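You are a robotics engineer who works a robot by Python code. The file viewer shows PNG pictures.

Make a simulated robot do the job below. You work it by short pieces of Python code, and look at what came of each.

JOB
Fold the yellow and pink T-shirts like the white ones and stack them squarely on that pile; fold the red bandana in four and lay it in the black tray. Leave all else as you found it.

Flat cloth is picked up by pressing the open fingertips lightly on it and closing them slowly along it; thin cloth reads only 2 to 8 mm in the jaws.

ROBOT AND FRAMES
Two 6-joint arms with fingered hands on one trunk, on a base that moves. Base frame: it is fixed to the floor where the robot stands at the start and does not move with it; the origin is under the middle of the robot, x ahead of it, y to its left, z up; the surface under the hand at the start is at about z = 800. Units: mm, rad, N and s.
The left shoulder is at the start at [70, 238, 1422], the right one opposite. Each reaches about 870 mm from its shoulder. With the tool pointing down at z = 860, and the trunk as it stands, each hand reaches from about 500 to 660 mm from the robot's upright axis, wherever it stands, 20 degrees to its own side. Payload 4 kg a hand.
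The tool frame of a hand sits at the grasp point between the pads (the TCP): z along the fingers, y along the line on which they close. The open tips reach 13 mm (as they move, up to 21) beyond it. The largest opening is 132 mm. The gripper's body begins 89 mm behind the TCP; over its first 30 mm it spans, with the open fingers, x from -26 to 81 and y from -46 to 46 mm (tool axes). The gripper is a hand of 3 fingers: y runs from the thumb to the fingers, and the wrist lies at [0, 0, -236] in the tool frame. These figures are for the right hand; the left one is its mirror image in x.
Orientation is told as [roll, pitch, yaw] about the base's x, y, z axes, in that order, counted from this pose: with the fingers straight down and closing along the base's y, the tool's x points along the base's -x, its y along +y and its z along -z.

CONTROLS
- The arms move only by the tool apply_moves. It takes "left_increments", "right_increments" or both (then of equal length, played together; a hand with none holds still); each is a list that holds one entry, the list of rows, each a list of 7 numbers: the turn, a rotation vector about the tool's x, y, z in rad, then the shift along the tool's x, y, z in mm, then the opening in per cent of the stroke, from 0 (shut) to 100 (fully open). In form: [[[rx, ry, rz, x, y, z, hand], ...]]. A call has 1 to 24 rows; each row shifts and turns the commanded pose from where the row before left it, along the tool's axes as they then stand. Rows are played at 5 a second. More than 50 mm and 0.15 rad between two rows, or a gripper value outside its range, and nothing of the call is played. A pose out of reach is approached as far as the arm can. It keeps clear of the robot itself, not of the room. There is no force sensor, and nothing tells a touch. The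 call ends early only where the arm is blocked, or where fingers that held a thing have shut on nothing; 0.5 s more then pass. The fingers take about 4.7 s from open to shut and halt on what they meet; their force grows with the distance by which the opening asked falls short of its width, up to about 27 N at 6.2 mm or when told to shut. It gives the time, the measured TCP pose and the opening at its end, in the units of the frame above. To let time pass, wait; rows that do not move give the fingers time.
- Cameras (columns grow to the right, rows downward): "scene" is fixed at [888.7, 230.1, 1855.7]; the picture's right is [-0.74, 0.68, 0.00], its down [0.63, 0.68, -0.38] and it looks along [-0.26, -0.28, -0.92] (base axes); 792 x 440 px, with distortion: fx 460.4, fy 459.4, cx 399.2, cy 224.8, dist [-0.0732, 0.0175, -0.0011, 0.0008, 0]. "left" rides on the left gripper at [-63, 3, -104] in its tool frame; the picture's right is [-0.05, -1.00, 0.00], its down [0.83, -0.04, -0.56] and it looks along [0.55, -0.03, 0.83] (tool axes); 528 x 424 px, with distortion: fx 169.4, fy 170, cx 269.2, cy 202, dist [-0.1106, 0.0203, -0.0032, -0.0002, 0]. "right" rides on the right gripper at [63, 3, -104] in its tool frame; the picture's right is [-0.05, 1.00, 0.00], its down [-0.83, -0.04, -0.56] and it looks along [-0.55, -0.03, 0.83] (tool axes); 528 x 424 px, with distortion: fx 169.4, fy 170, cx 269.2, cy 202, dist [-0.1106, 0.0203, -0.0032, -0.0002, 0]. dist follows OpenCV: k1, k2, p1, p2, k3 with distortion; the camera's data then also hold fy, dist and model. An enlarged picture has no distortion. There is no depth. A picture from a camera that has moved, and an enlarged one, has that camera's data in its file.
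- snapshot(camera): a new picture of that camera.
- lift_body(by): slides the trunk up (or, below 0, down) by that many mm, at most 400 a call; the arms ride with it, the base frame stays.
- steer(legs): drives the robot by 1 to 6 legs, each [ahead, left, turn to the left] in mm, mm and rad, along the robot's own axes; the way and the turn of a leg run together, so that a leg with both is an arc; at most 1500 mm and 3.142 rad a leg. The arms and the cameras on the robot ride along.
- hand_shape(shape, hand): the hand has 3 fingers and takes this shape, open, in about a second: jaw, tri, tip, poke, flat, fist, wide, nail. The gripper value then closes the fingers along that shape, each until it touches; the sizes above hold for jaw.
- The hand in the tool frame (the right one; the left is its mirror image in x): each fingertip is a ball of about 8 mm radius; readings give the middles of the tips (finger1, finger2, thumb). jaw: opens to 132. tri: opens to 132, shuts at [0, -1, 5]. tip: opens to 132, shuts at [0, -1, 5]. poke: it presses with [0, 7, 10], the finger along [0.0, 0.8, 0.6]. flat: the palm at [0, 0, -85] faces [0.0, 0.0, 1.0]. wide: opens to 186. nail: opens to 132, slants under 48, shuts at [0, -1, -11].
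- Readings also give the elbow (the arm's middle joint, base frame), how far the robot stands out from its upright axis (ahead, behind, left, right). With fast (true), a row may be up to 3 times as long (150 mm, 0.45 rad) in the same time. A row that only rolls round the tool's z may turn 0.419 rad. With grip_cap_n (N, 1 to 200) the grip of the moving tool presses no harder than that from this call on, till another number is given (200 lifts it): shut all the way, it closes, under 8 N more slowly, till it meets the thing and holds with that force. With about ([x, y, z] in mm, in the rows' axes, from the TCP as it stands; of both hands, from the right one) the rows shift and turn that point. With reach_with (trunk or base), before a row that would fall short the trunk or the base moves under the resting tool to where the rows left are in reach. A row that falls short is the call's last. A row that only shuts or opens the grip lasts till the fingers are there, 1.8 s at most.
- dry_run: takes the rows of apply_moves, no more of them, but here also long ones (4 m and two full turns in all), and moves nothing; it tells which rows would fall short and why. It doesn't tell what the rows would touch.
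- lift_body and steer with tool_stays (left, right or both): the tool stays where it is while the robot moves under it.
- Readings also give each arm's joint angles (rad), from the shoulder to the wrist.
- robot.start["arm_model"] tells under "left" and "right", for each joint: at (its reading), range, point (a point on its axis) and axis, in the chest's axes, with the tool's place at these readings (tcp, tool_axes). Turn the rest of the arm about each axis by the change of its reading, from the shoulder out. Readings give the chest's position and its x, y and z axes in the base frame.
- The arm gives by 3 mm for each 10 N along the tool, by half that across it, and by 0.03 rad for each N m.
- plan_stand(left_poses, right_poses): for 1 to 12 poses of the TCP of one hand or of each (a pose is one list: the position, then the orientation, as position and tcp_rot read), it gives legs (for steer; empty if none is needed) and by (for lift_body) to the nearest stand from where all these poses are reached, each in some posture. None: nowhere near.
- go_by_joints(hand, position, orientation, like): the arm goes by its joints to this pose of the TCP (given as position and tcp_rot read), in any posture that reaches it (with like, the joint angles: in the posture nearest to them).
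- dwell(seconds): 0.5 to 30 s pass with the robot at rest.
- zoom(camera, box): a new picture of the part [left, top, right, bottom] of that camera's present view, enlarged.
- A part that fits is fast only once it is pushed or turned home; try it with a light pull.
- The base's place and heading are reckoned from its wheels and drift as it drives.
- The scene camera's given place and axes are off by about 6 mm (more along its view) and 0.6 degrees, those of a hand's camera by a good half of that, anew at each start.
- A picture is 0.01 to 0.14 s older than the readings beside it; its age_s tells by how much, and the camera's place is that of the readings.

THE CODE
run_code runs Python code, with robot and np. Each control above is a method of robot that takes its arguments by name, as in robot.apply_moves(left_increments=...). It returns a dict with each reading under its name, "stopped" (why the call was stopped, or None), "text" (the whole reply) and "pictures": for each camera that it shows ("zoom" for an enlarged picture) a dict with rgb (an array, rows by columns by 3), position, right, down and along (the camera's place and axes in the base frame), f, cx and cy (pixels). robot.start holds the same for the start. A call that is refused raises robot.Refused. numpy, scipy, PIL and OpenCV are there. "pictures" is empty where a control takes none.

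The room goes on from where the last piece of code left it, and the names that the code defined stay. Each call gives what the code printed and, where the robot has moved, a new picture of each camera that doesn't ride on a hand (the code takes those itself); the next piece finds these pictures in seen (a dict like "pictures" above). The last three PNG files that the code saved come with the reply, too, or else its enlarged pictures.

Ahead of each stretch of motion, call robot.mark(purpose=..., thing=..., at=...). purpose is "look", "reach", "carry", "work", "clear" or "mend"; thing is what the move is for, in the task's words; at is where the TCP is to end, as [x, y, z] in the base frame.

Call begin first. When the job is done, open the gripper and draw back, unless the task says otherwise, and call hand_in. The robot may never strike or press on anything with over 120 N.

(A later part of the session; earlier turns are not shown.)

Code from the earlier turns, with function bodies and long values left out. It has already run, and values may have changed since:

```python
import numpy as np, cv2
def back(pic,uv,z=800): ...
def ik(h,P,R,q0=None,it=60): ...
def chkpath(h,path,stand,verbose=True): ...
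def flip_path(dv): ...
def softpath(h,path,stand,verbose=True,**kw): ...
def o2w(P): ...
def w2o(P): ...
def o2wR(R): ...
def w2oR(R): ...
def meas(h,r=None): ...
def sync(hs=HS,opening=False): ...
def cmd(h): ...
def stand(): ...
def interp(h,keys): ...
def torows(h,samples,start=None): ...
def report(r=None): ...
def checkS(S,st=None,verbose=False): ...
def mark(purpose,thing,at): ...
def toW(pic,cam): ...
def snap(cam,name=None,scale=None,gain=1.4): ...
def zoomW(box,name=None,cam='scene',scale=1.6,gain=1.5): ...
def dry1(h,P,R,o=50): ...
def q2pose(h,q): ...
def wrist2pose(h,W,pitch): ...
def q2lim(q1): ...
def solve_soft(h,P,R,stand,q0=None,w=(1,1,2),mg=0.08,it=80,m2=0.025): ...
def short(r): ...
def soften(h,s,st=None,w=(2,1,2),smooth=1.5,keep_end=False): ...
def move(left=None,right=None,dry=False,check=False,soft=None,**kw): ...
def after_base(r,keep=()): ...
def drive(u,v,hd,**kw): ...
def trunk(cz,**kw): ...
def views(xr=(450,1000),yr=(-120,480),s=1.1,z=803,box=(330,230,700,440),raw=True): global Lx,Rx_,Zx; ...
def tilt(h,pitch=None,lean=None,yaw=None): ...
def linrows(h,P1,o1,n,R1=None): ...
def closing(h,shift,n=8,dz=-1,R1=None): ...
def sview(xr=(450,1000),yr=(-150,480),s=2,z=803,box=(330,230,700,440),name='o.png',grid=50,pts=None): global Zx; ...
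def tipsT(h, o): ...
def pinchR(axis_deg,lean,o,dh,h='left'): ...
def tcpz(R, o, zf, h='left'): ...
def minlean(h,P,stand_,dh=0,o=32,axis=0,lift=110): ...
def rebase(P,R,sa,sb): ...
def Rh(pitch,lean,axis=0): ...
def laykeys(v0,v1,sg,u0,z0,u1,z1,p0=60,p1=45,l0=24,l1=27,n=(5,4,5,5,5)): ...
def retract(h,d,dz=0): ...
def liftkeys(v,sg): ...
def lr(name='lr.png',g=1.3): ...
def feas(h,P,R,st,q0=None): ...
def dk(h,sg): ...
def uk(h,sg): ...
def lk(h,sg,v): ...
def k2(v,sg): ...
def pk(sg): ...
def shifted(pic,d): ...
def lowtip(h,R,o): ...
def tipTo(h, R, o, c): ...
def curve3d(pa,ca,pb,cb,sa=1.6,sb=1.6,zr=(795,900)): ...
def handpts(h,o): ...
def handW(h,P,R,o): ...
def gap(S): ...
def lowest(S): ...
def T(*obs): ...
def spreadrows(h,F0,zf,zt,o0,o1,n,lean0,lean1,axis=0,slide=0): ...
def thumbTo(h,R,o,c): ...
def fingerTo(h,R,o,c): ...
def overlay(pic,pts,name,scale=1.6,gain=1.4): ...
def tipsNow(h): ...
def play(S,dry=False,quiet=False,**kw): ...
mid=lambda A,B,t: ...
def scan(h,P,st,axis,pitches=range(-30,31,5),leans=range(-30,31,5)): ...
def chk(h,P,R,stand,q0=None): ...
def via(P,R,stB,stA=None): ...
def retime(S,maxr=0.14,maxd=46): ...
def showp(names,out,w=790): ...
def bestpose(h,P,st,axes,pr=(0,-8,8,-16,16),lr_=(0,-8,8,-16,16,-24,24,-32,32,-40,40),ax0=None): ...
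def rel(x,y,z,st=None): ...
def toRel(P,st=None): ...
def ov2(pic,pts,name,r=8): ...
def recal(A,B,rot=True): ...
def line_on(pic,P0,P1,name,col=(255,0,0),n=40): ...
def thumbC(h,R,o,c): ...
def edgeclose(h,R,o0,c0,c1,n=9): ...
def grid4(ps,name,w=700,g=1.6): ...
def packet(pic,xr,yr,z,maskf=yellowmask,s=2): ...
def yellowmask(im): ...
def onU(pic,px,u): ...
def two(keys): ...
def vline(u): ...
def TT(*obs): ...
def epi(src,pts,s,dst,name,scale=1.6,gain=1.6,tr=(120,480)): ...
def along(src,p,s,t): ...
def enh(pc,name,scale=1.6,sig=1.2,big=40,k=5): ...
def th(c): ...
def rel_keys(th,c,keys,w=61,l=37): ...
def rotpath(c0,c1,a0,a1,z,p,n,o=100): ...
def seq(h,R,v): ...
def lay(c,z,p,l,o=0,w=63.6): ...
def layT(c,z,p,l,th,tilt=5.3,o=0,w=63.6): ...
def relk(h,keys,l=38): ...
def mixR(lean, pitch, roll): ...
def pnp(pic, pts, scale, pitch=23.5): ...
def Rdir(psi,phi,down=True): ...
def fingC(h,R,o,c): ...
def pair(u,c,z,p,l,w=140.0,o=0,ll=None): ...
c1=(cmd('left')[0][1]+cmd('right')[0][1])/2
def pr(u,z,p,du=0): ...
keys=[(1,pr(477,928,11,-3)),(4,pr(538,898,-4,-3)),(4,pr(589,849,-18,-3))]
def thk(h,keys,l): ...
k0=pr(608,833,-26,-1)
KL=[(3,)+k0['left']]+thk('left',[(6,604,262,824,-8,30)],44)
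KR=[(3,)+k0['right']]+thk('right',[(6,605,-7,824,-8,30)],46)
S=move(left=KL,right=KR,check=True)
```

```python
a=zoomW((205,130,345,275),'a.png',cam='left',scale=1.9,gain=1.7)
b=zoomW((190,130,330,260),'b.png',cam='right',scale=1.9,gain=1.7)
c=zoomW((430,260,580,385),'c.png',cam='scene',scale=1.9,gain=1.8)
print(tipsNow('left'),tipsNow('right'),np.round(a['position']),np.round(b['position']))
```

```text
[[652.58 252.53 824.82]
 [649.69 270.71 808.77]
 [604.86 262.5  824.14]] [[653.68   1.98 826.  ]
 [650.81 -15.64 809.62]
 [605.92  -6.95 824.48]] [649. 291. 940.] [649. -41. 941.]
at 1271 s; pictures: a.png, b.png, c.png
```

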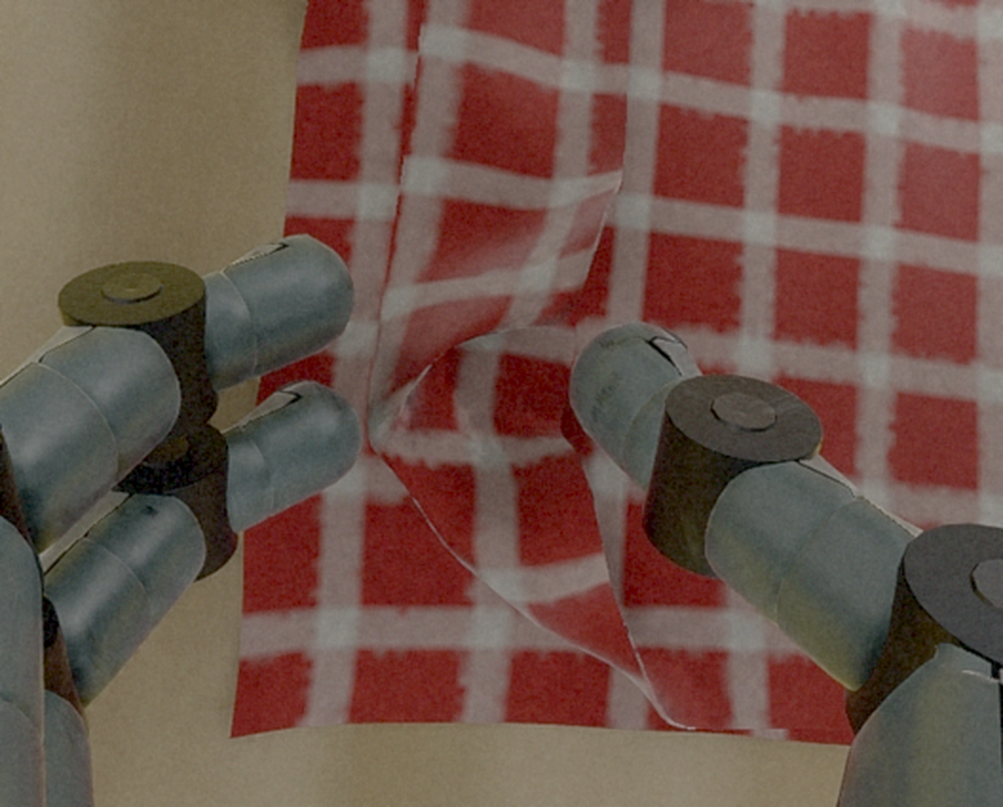

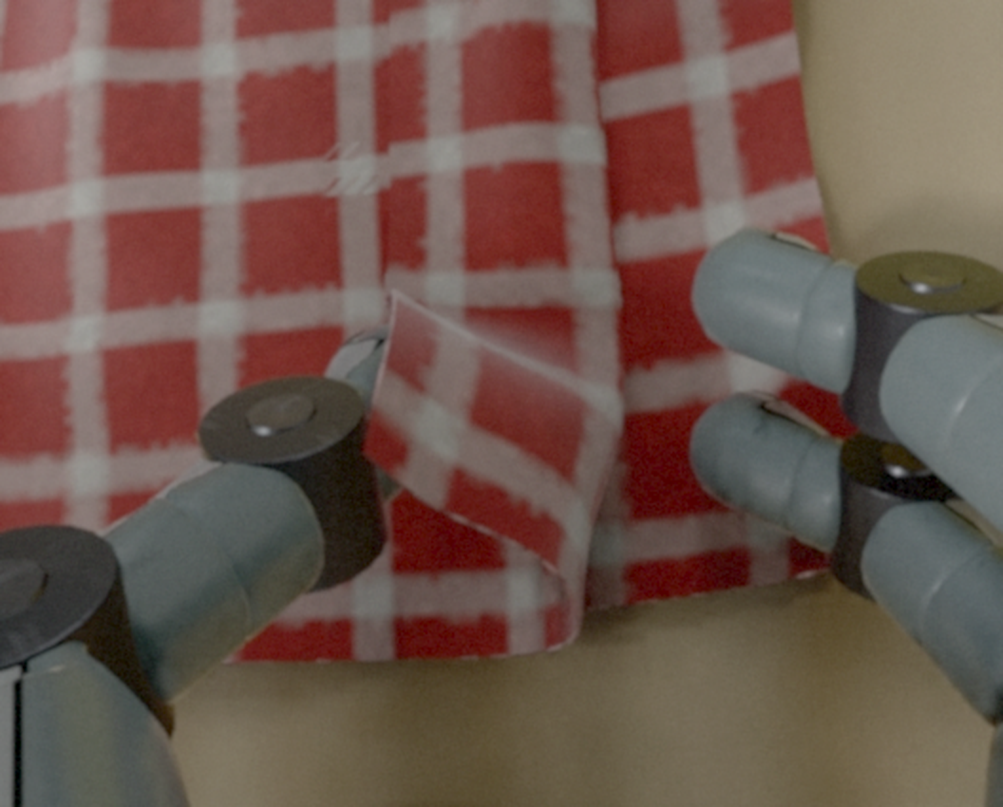

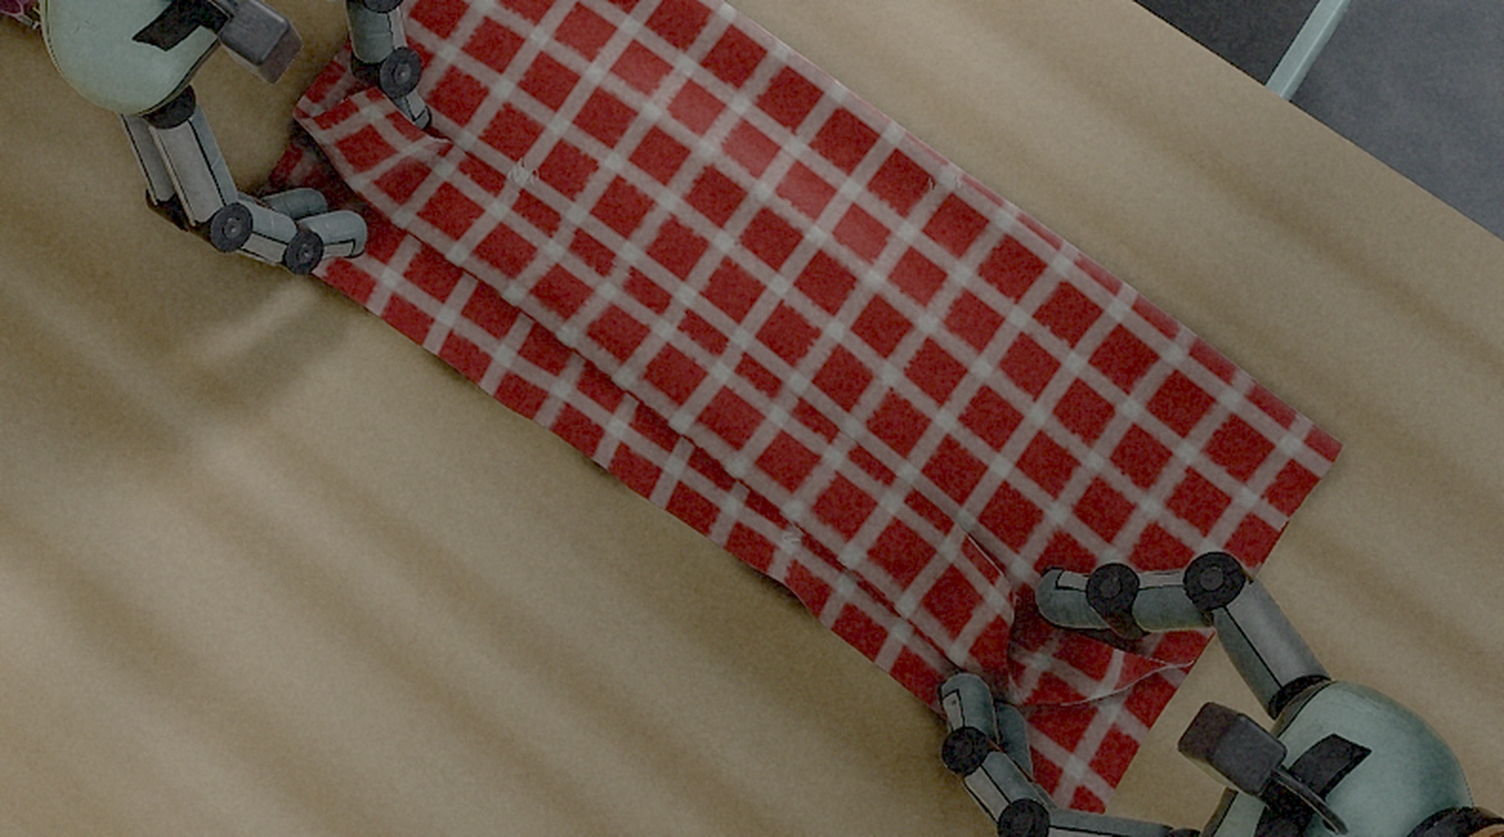

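```python
d=zoomW((530,325,575,370),'a.png',cam='scene',scale=1.7,gain=1.9)
e=zoomW((215,0,295,40),'b.png',cam='right',scale=1.7,gain=1.9)
f=zoomW((245,0,325,40),'c.png',cam='left',scale=1.7,gain=1.9)
for nm,pa,pc in [('liftoff',(620,180),(965,533)),('sidefold',(680,727),(1195,665)),('apex',(375,440),(1005,705)),('strip x',(585,70),(918,510)),('fold x',(430,175),(905,605)),('flap x',(492,455),(1040,662)),('flap x2',(500,590),(1110,690)),('D',(232,738),(1100,815))]:
    print(nm,end=' '); TT((a,pa,1.9),(c,pc,1.9))
for nm,pa,pc in [('B',(365,455),(372,88)),('edge',(392,290),(452,140)),('x',(440,435),(380,115)),('fold',(570,645),(295,108)),('fold2',(610,415),(352,185))]:
    print(nm,end=' '); TT((b,pa,1.9),(c,pc,1.9))
```

```text
liftoff [601. 224. 797.] [[-3.4, -0.2], [1.2, -1.3]]
sidefold [592. 312. 799.] [[-6.5, -10.9], [5.9, 0.6]]
apex [638. 269. 773.] [[1.5, -0.8], [0.1, 0.9]]
strip x [607. 207. 801.] [[2.0, -0.1], [-0.4, 0.8]]
fold x [632. 222. 785.] [[-0.7, 0.1], [0.2, -0.4]]
flap x [617. 271. 773.] [[-1.7, 0.4], [0.4, -0.9]]
flap x2 [613. 295. 775.] [[3.7, -1.3], [-0.3, 2.1]]
D [657. 311. 802.] [[4.6, -20.4], [7.1, 5.9]]
B [617. -24. 863.] [[-19.5, 4.4], [-1.7, 4.4]]
edge [605.   6. 826.] [[-16.5, 1.2], [-2.8, 5.1]]
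x [618. -18. 848.] [[-16.7, 0.1], [-2.6, 3.8]]
fold [639. -40. 878.] [[2.8, 2.4], [0.7, -0.2]]
fold2 [636. -13. 829.] [[0.8, 0.3], [0.3, -0.1]]
at 1271 s; pictures: a.png, b.png, c.png
```

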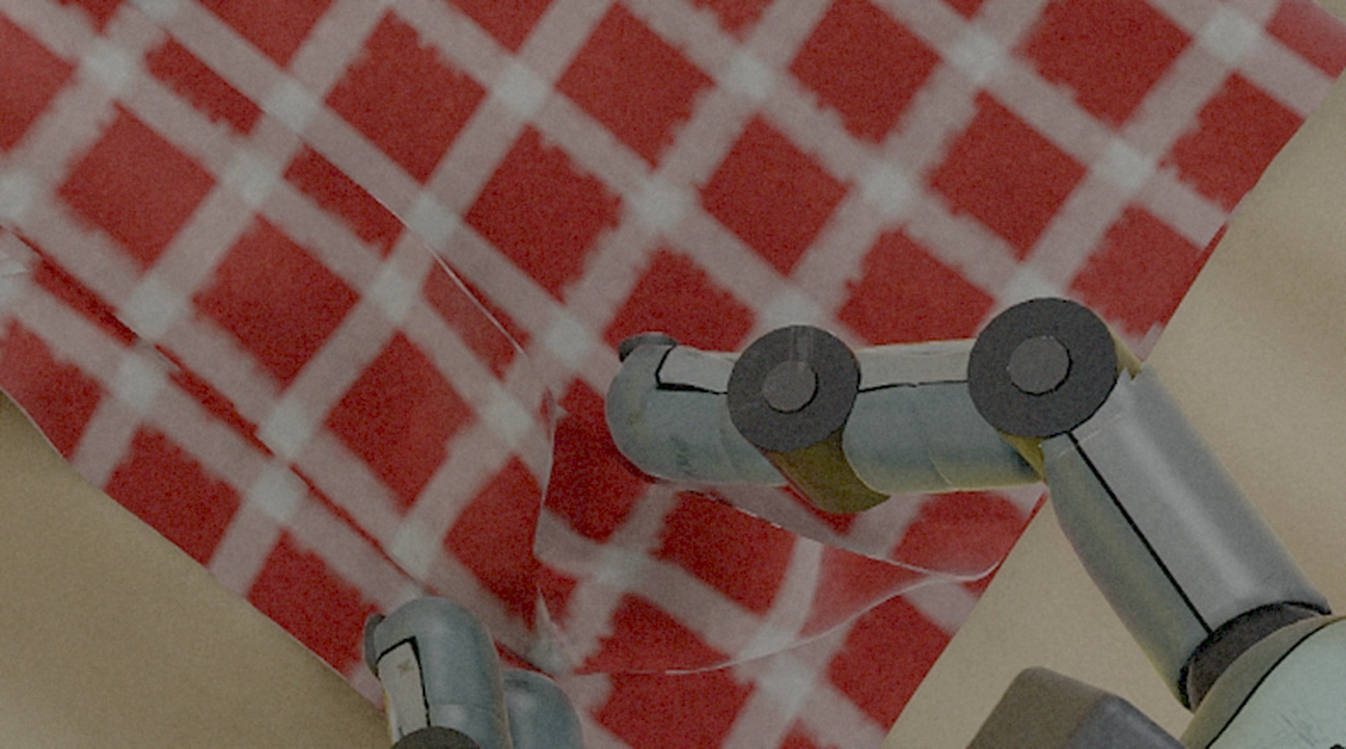

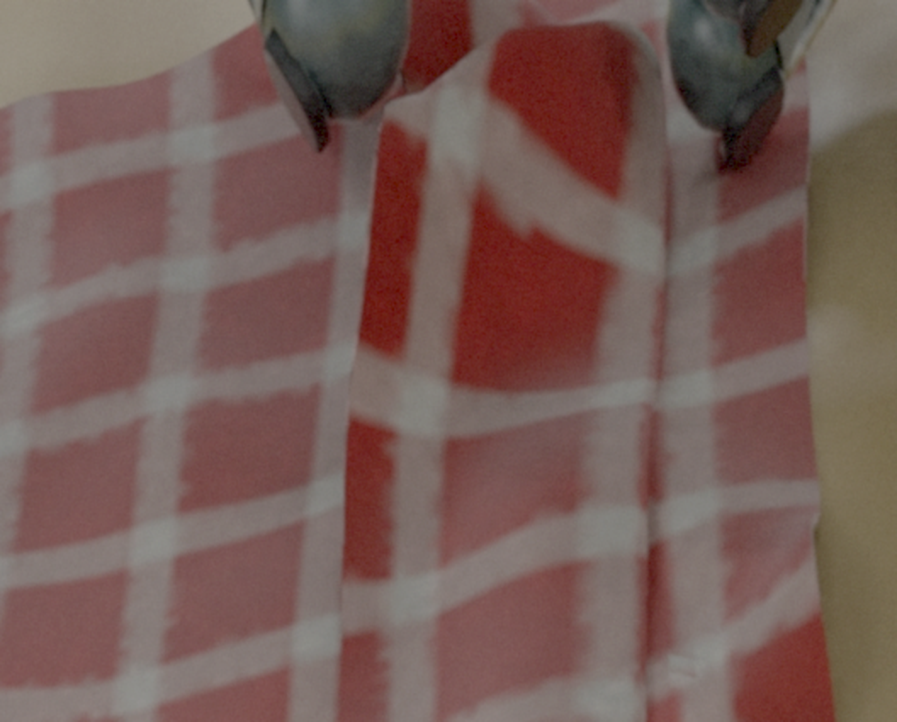

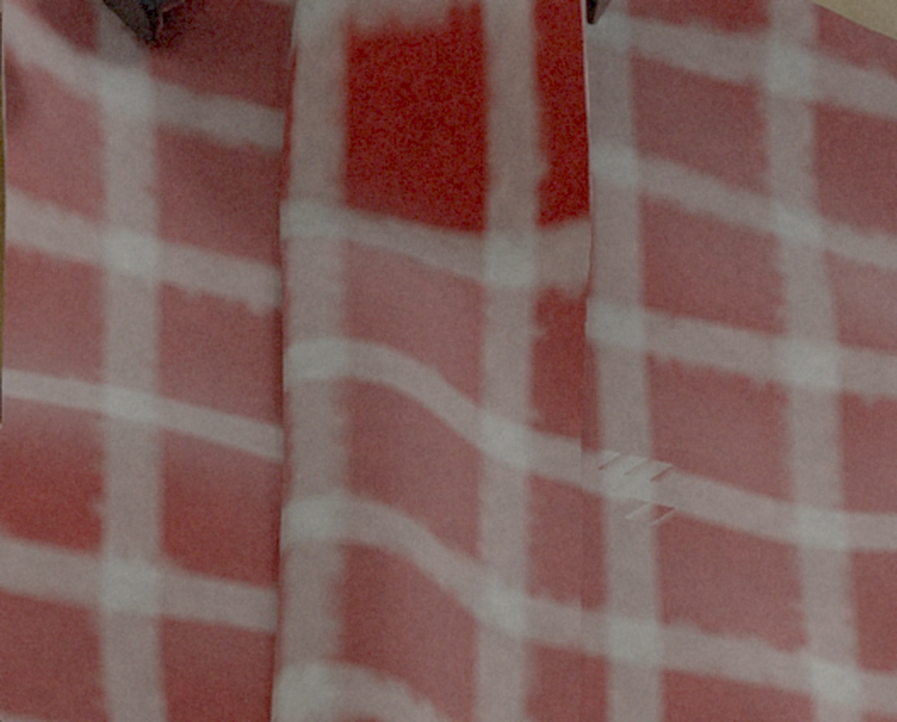

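```python
La=a
KR=thk('right',[(4,608,-8,827,24,30)],34)+thk('right',[(7,610,-9,828,26,0),(2,610,-9,828,26,0)],34)
KL=thk('left',[(5,588,272,830,22,30)],28)
S=move(left=KL,right=KR,check=True); print(lowest(S))
assert min(lowest(S)['right'][1:])>802
mark('mend','red bandana',KR[-1][1])
play(S)
a=zoomW((195,130,335,275),'a.png',cam='left',scale=1.9,gain=1.7)
b=zoomW((190,130,330,260),'b.png',cam='right',scale=1.9,gain=1.7)
c=zoomW((430,260,580,385),'c.png',cam='scene',scale=1.9,gain=1.8)
print(tipsNow('left'),tipsNow('right'),np.round(a['position']))
```

```text
left rows 5 max step 7.4 0.156 max dq 0.19 margin (np.float64(0.25), 4, [0.0, 0.09, 0.0, 1.75, 0.59, -1.39, -0.08])
right rows 13 max step 5.5 0.199 max dq 0.22 margin (np.float64(0.23), 3, [0.06, 0.07, 0.0, 1.64, 0.69, -1.33, -0.16])
{'left': [805, 812, 819, 820, 821], 'right': [806, 816, 818, 818, 819, 819, 819, 818, 818, 818, 818, 818, 818]}
l [610.  274.  841.6] err [ 1.2  0.3 -0.2] rot [-0. -0. -0.] open 30.8 tips [[-12.0, 23.1, 5.5], [12.5, 23.2, 5.2], [0.1, -24.1, 3.7]]
r [618.4 -11.2 834.5] err [ 1.9 -0.2  0. ] rot [-0. -0. -0.] open 3.5 tips [[12.1, 5.9, 3.1], [-12.1, 4.4, 3.1], [0.0, -4.3, 1.1]]
stand [ 114.2  120.1   -0.  1324.6] t 1274.8 stopped None
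[[631.04 260.82 851.05]
 [635.41 282.58 840.68]
 [588.9  272.4  829.43]] [[621.88   0.54 840.85]
 [626.48 -19.54 828.06]
 [614.97 -10.62 831.79]] [568. 267. 954.]
at 1276 s; pictures: scene, a.png, b.png, c.png
```

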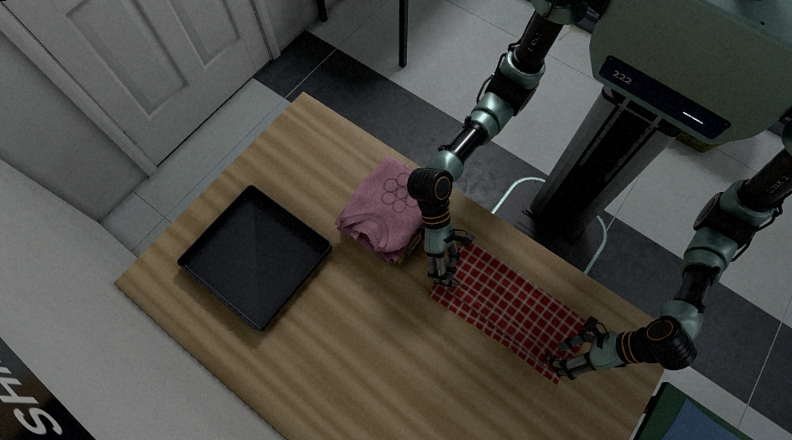

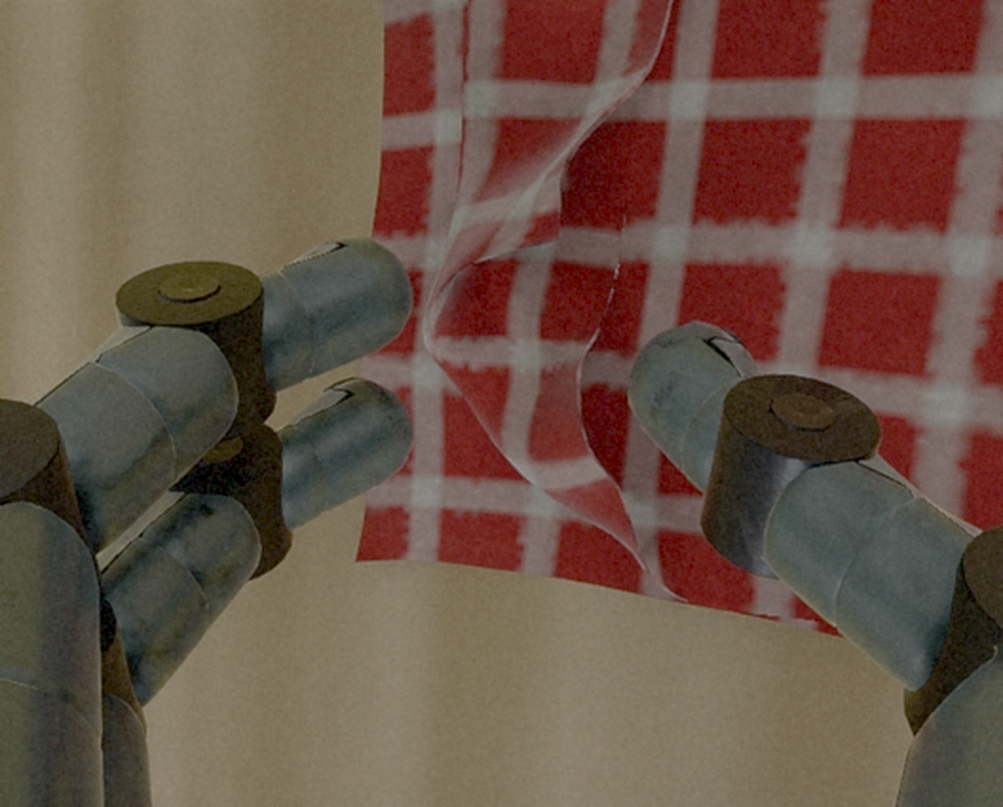

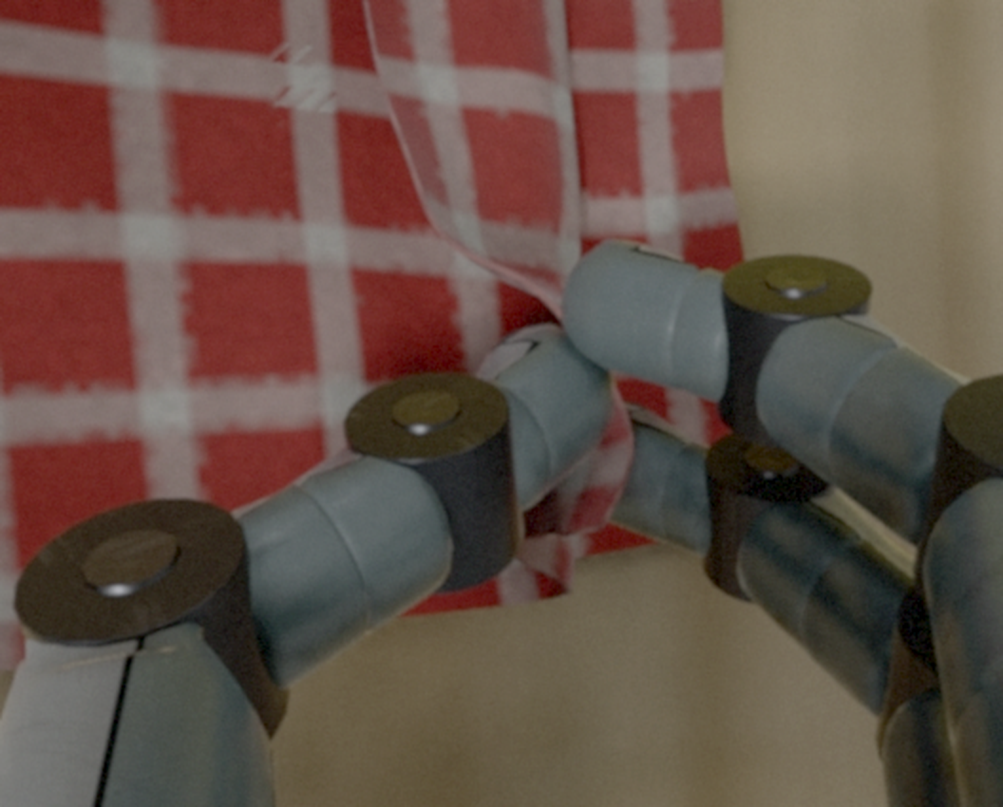

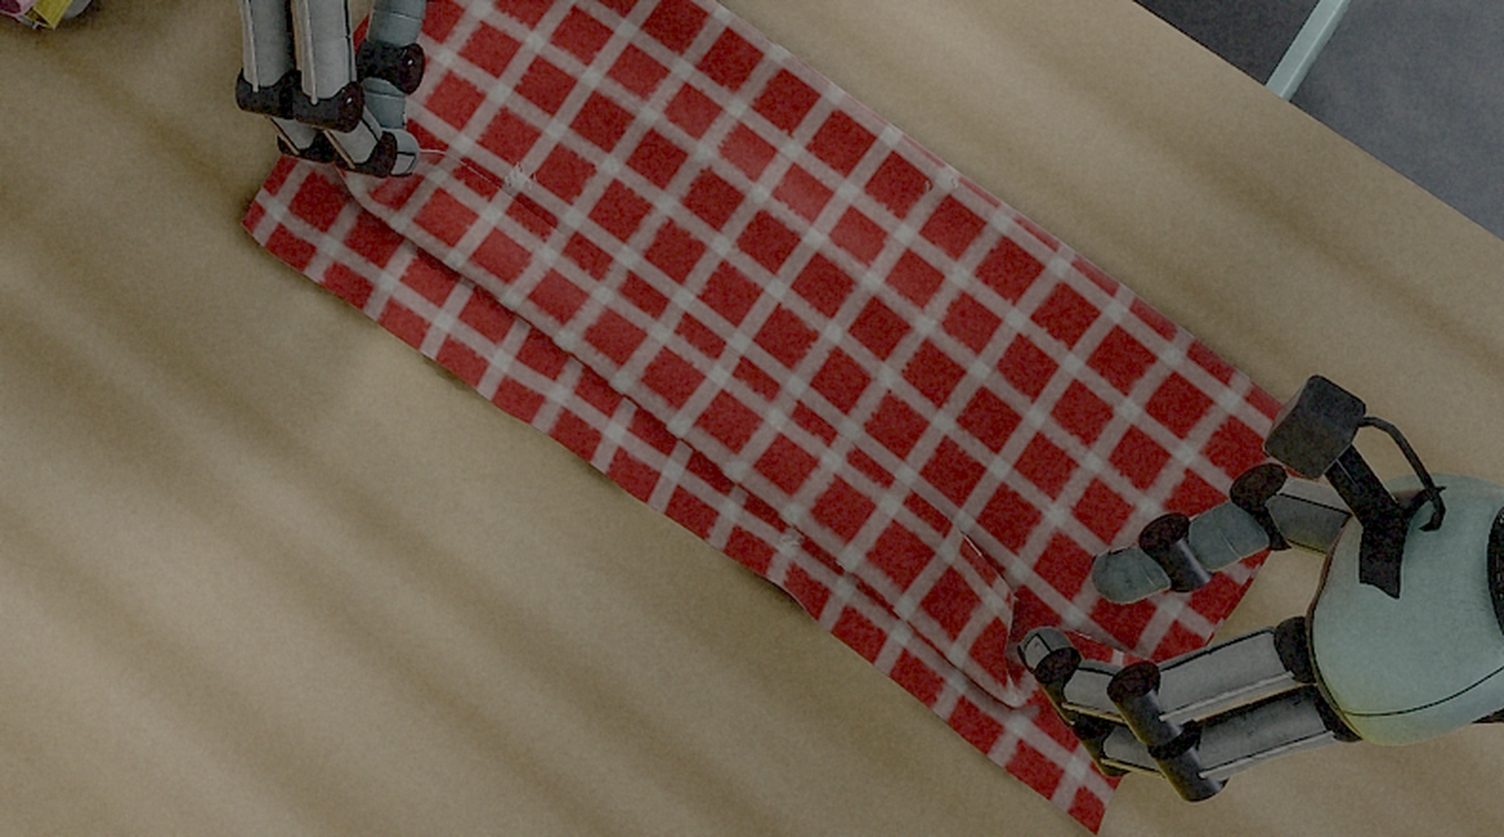

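```python
for nm,pa,pb in [('top x',(890,365),(960,255)),('top x2',(755,345),(808,247)),('apex',(375,440),(428,338)),('flap x',(492,455),(522,355)),('flap x2',(500,590),(517,462)),('edge1',(578,447),(588,347)),('edge2',(607,570),(603,470)),('sidefold',(680,727),(680,600)),('liftoff',(620,180),(650,68)),('ridge',(500,332),(553,178)),('ridge2',(440,358),(480,262)),('x',(540,265),(588,130)),('D',(232,738),(357,561))]:
    print(nm,end=' '); TT((La,pa,1.9),(a,pb,1.9))
d=zoomW((245,140,310,225),'a.png',cam='left',scale=2.2,gain=2.0)
for px in [(625,215),(612,285),(562,180)]:
    print(px,[np.round(back(a,np.array(px)/1.9,z))[0].tolist() for z in (806,816,826)])
```

```text
top x [556. 256. 807.] [[-0.1, -0.4], [0.1, 0.4]]
top x2 [578. 254. 804.] [[0.6, 2.0], [-0.6, -2.1]]
apex [641. 273. 810.] [[-0.7, -2.8], [0.7, 2.2]]
flap x [623. 275. 809.] [[-0.3, -1.1], [0.3, 0.9]]
flap x2 [622. 294. 811.] [[-0.9, -3.7], [0.5, 3.0]]
edge1 [611. 273. 811.] [[-0.5, -2.0], [0.5, 1.7]]
edge2 [607. 292. 814.] [[0.5, 1.5], [-0.2, -1.4]]
sidefold [594. 313. 808.] [[-0.1, -0.2], [0.1, 0.2]]
liftoff [604. 228. 808.] [[-0.6, -3.1], [1.0, 3.0]]
ridge [621. 248. 799.] [[-2.1, -16.7], [3.3, 15.5]]
ridge2 [632. 260. 808.] [[-0.9, -3.7], [1.0, 3.1]]
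x [615. 239. 800.] [[-1.7, -10.9], [2.8, 10.4]]
D [658. 316. 804.] [[0.2, 1.4], [-0.1, -1.0]]
(625, 215) [[607.0, 250.0, 806.0], [605.0, 251.0, 816.0], [602.0, 253.0, 826.0]]
(612, 285) [[609.0, 262.0, 806.0], [606.0, 262.0, 816.0], [603.0, 263.0, 826.0]]
(562, 180) [[619.0, 245.0, 806.0], [615.0, 246.0, 816.0], [612.0, 248.0, 826.0]]
at 1279 s; pictures: a.png
```

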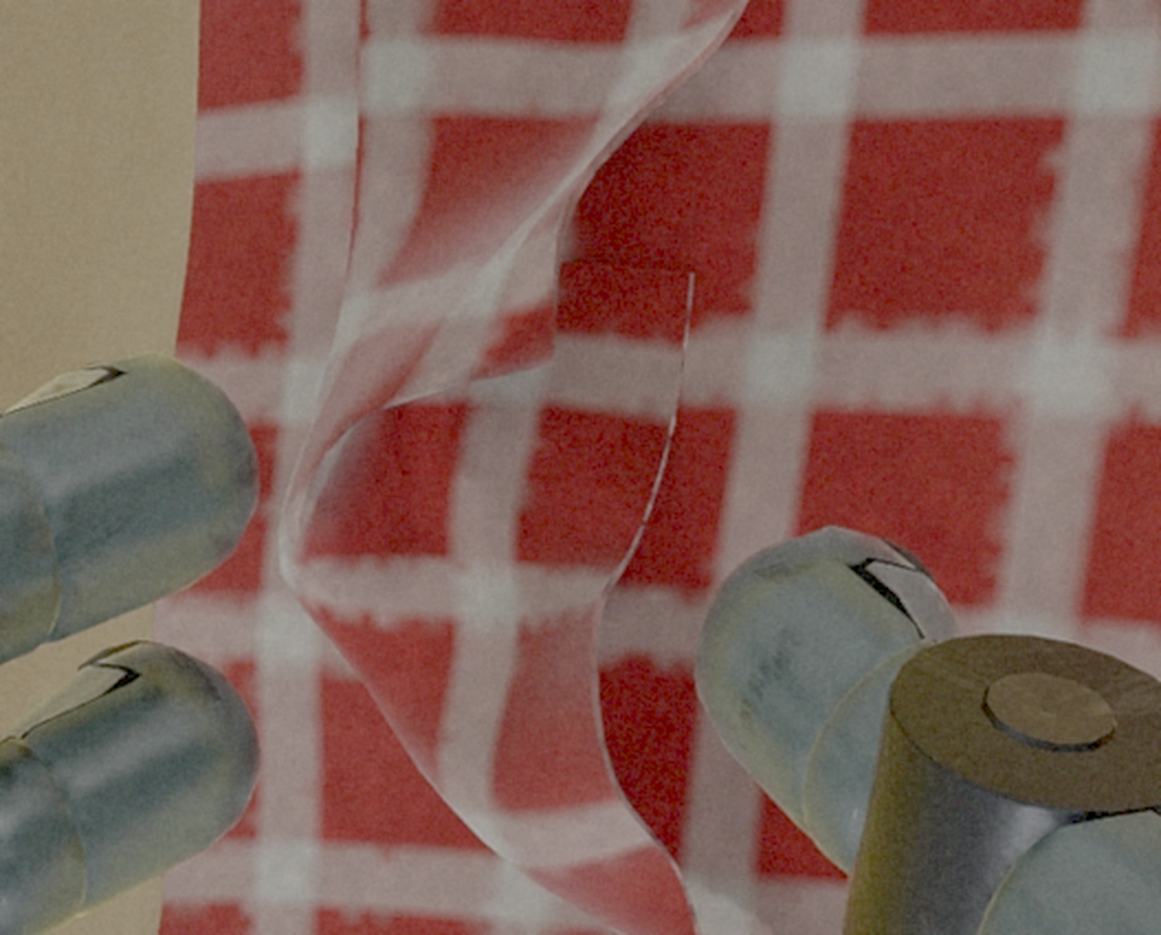

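```python
def atv(pic,px,v):
    P=np.array(pic['position']); q=back(pic,np.array(px),800)[0]; d=(q-P); return P+d*(v-P[1])/d[1]
for nm,px in dict(top=(560,22),top2=(500,32),kink=(388,100),stripe=(455,115),edge_mid=(370,220),lift=(352,370),base=(430,410),far=(660,60)).items():
    print(nm,[np.round(atv(e,np.array(px)/1.7,v)).tolist() for v in (228,240,250,260)])
for nm,px in dict(k1=(735,20),k2=(575,195),k3=(552,360),k4=(385,408),x=(480,300)).items():
    print(nm,[np.round(back(d,np.array(px)/2.2,z))[0].tolist() for z in (810,820,830)])
TT((e,(455,115),1.7),(d,(480,300),2.2))
TT((e,(388,100),1.7),(d,(575,195),2.2))
TT((e,(500,32),1.7),(d,(552,360),2.2))
```

```text
top [[634.0, 228.0, 827.0], [633.0, 240.0, 822.0], [632.0, 250.0, 817.0], [632.0, 260.0, 813.0]]
top2 [[627.0, 228.0, 827.0], [627.0, 240.0, 822.0], [626.0, 250.0, 818.0], [625.0, 260.0, 814.0]]
kink [[615.0, 228.0, 825.0], [613.0, 240.0, 820.0], [612.0, 250.0, 816.0], [611.0, 260.0, 811.0]]
stripe [[621.0, 228.0, 823.0], [620.0, 240.0, 817.0], [619.0, 250.0, 813.0], [618.0, 260.0, 809.0]]
edge_mid [[610.0, 228.0, 817.0], [609.0, 240.0, 812.0], [607.0, 250.0, 807.0], [606.0, 260.0, 802.0]]
lift [[605.0, 228.0, 806.0], [603.0, 240.0, 800.0], [601.0, 250.0, 795.0], [599.0, 260.0, 790.0]]
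base [[613.0, 228.0, 801.0], [611.0, 240.0, 795.0], [609.0, 250.0, 790.0], [608.0, 260.0, 784.0]]
far [[643.0, 228.0, 822.0], [643.0, 240.0, 817.0], [643.0, 250.0, 813.0], [643.0, 260.0, 808.0]]
k1 [[604.0, 228.0, 810.0], [601.0, 231.0, 820.0], [599.0, 234.0, 830.0]]
k2 [[616.0, 242.0, 810.0], [613.0, 243.0, 820.0], [609.0, 245.0, 830.0]]
k3 [[617.0, 255.0, 810.0], [614.0, 256.0, 820.0], [611.0, 256.0, 830.0]]
k4 [[632.0, 259.0, 810.0], [628.0, 260.0, 820.0], [623.0, 260.0, 830.0]]
x [[624.0, 250.0, 810.0], [620.0, 251.0, 820.0], [616.0, 252.0, 830.0]]
[621. 250. 814.] [[7.0, -8.3], [9.5, -2.0]]
[613. 243. 819.] [[0.8, -1.0], [1.1, -0.2]]
[621. 256. 814.] [[-19.2, 20.5], [-25.2, 4.2]]
at 1279 s; pictures: none, as the robot has not moved
```

```python
KL=thk('left',[(3,588,282,819,34,30),(2,597,283,816.5,34,30),(4,618,284,816.5,34,30)],18)
S=move(left=KL,check=True); print(lowest(S))
mark('mend','red bandana',KL[-1][1])
play(S)
a=zoomW((215,130,345,265),'a.png',cam='left',scale=1.9,gain=1.8)
c=zoomW((520,315,590,385),'c.png',cam='scene',scale=1.6,gain=1.8)
print(tipsNow('left'))
```

```text
left rows 9 max step 6.4 0.123 max dq 0.11 margin (np.float64(0.16), 4, [-0.13, -0.0, 0.0, 1.84, 0.35, -1.14, -0.15])
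{'left': [818, 813, 810, 809, 808, 808, 808, 808, 808]}
l [636.9 285.7 832.3] err [ 1.1  0.6 -0.3] rot [0. 0. 0.] open 30.8 tips [[-12.0, 23.1, 5.5], [12.5, 23.2, 5.2], [0.1, -24.1, 3.7]]
r [617.6 -11.8 833.7] err [ 1.1 -0.7 -0.8] rot [-0. -0. -0.] open 3.5 tips [[12.1, 5.9, 3.1], [-12.1, 4.4, 3.1], [0.0, -4.3, 1.1]]
stand [ 114.2  120.1   -0.  1324.6] t 1281.1 stopped None
[[656.93 272.59 843.87]
 [661.   296.01 837.94]
 [618.83 284.6  815.92]]
at 1282 s; pictures: scene, a.png, c.png
```

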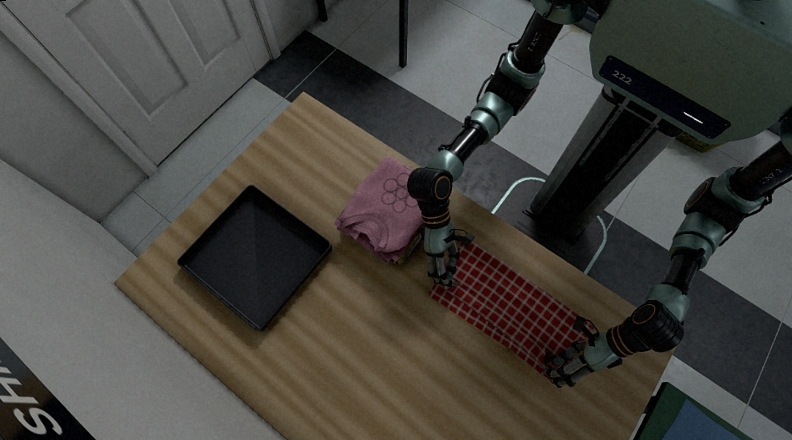

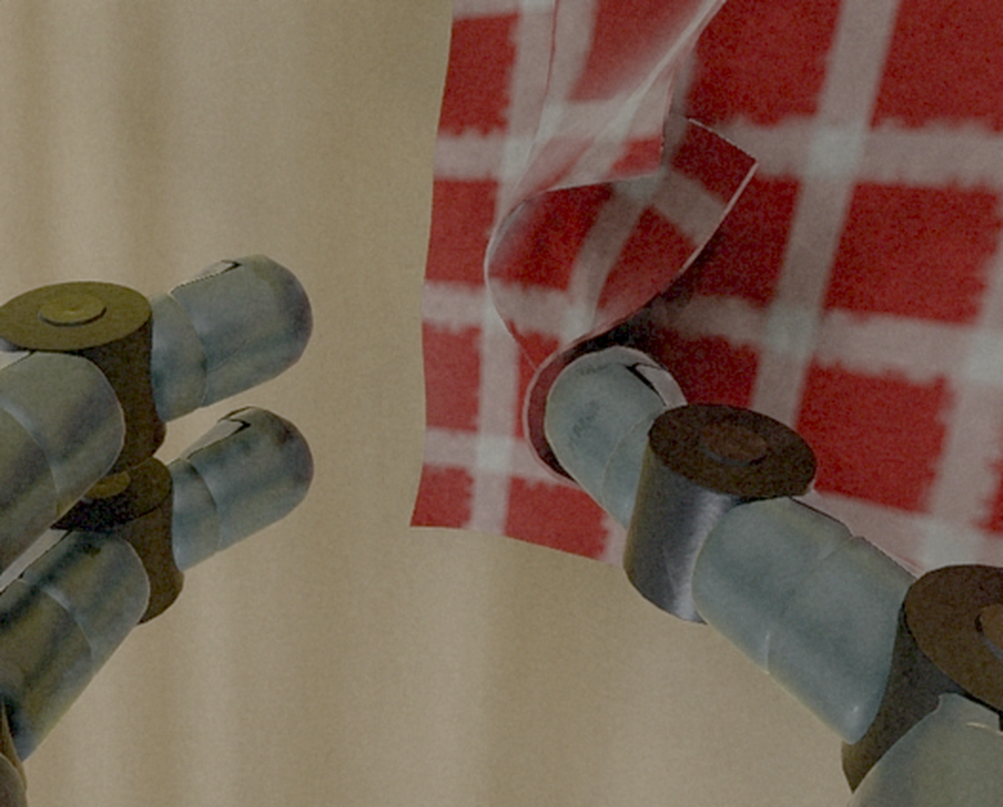

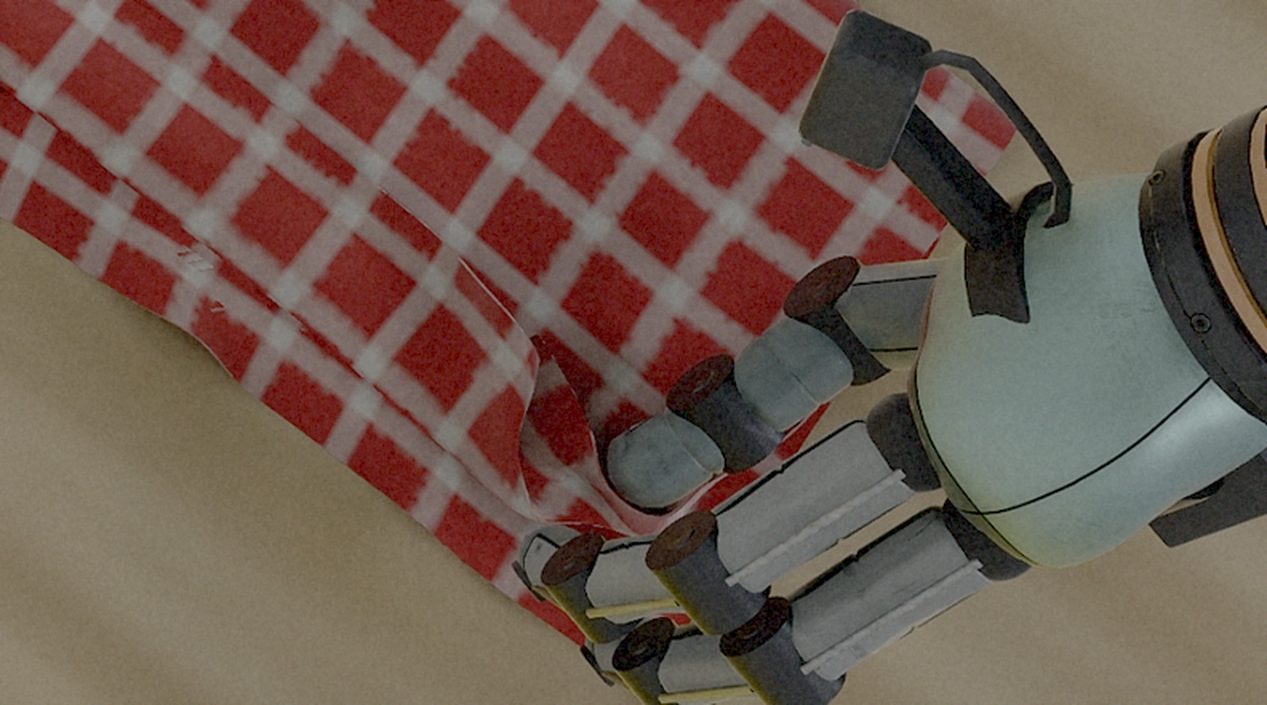

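```python
KL=thk('left',[(5,641,287,820,28,30)],18)
S=move(left=KL,check=True)
mark('mend','red bandana',KL[-1][1])
play(S)
La=a
a=zoomW((215,130,345,265),'a.png',cam='left',scale=1.9,gain=1.8)
c=zoomW((520,315,590,385),'c.png',cam='scene',scale=1.6,gain=1.8)
print(tipsNow('left'),np.round(a['position']))
```

```text
left rows 5 max step 6.5 0.027 max dq 0.04 margin (np.float64(0.16), 0, [-0.04, 0.0, 0.0, 1.76, 0.35, -1.16, -0.14])
l [661.4 288.4 833.7] err [ 1.1  0.3 -0.4] rot [-0. -0.  0.] open 30.8 tips [[-12.0, 23.1, 5.5], [12.5, 23.2, 5.2], [0.1, -24.1, 3.7]]
r [617.7 -11.8 833.7] err [ 1.2 -0.8 -0.8] rot [-0. -0. -0.] open 3.5 tips [[12.1, 5.9, 3.1], [-12.1, 4.4, 3.1], [0.0, -4.3, 1.1]]
stand [ 114.2  120.1   -0.  1324.6] t 1283.6 stopped None
[[682.55 275.34 843.27]
 [686.02 298.74 836.89]
 [641.87 287.3  819.19]] [609. 260. 938.]
at 1285 s; pictures: scene, a.png, c.png
```

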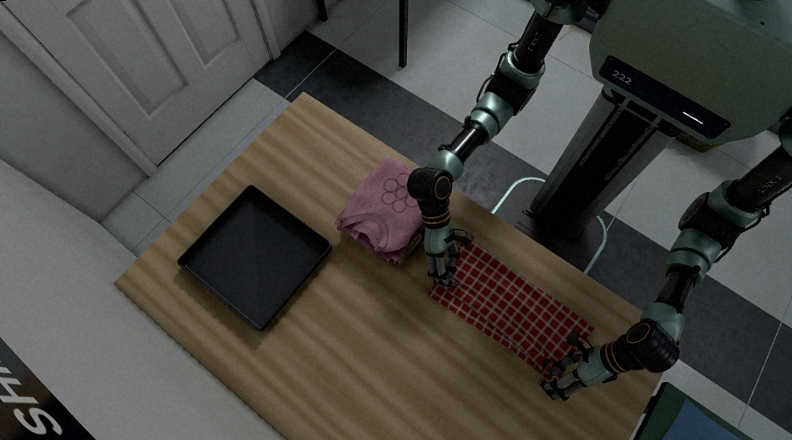

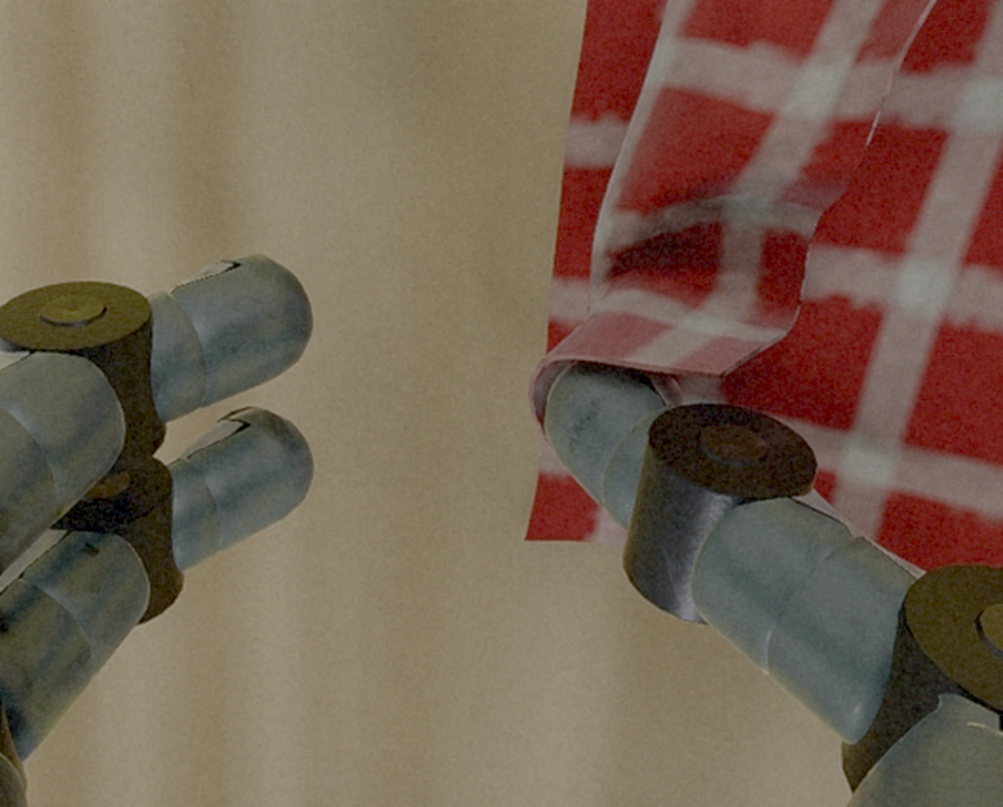

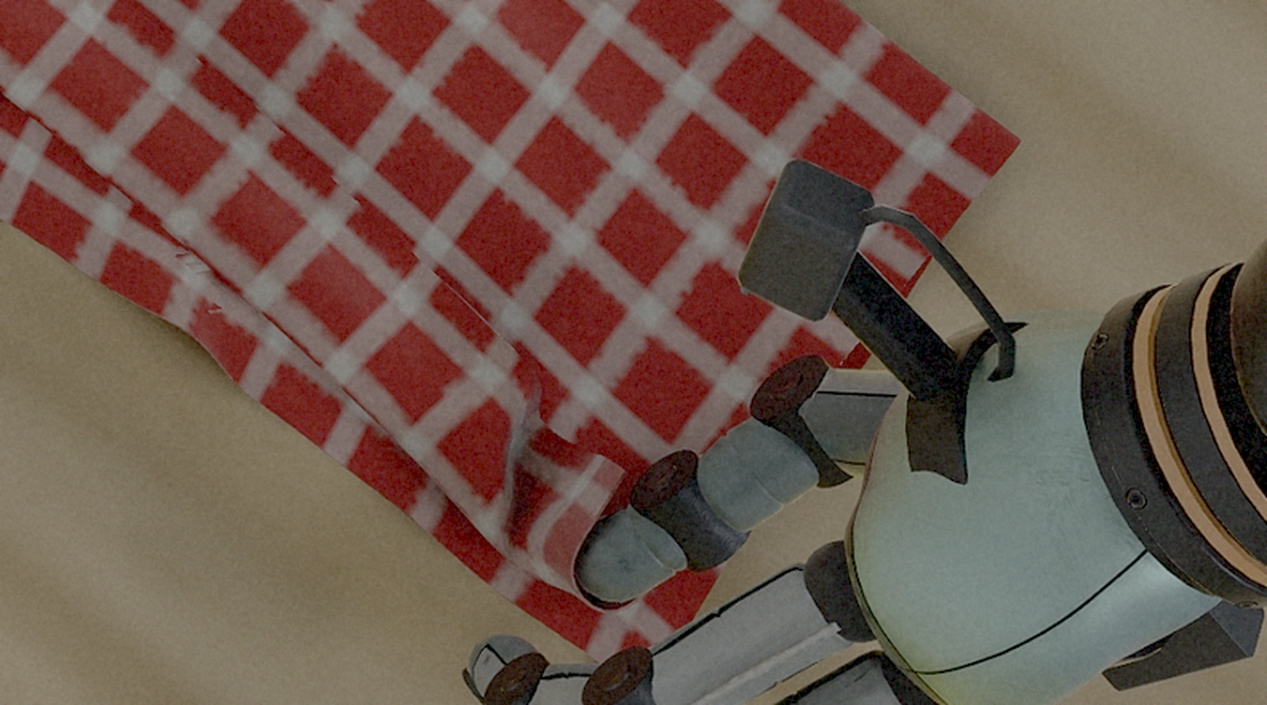

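```python
KL=thk('left',[(2,630,291,819,30,30),(3,606,287,818,32,30),(2,600,275,817,34,30)],20)
S=move(left=KL,check=True)
mark('mend','red bandana',KL[-1][1])
play(S)
La=a
a=zoomW((195,130,325,265),'a.png',cam='left',scale=1.9,gain=1.8)
c=zoomW((520,315,590,385),'c.png',cam='scene',scale=1.6,gain=1.8)
print(tipsNow('left'),np.round(a['position']))
```

```text
left rows 7 max step 9.4 0.025 max dq 0.04 margin (np.float64(0.16), 6, [-0.12, -0.0, 0.0, 1.82, 0.38, -1.14, -0.17])
l [618.9 276.4 832.7] err [ 1.1  0.2 -0.4] rot [-0.  0. -0.] open 30.8 tips [[-12.0, 23.1, 5.5], [12.5, 23.2, 5.2], [0.1, -24.1, 3.7]]
r [617.5 -12.  833.7] err [ 1.  -1.  -0.8] rot [-0. -0. -0.] open 3.5 tips [[12.1, 5.9, 3.1], [-12.1, 4.4, 3.1], [0.0, -4.3, 1.1]]
stand [ 114.2  120.1   -0.  1324.6] t 1286.5 stopped None
[[638.6  263.3  844.77]
 [643.23 286.41 838.05]
 [600.84 275.25 816.32]] [555. 252. 932.]
at 1287 s; pictures: scene, a.png, c.png
```

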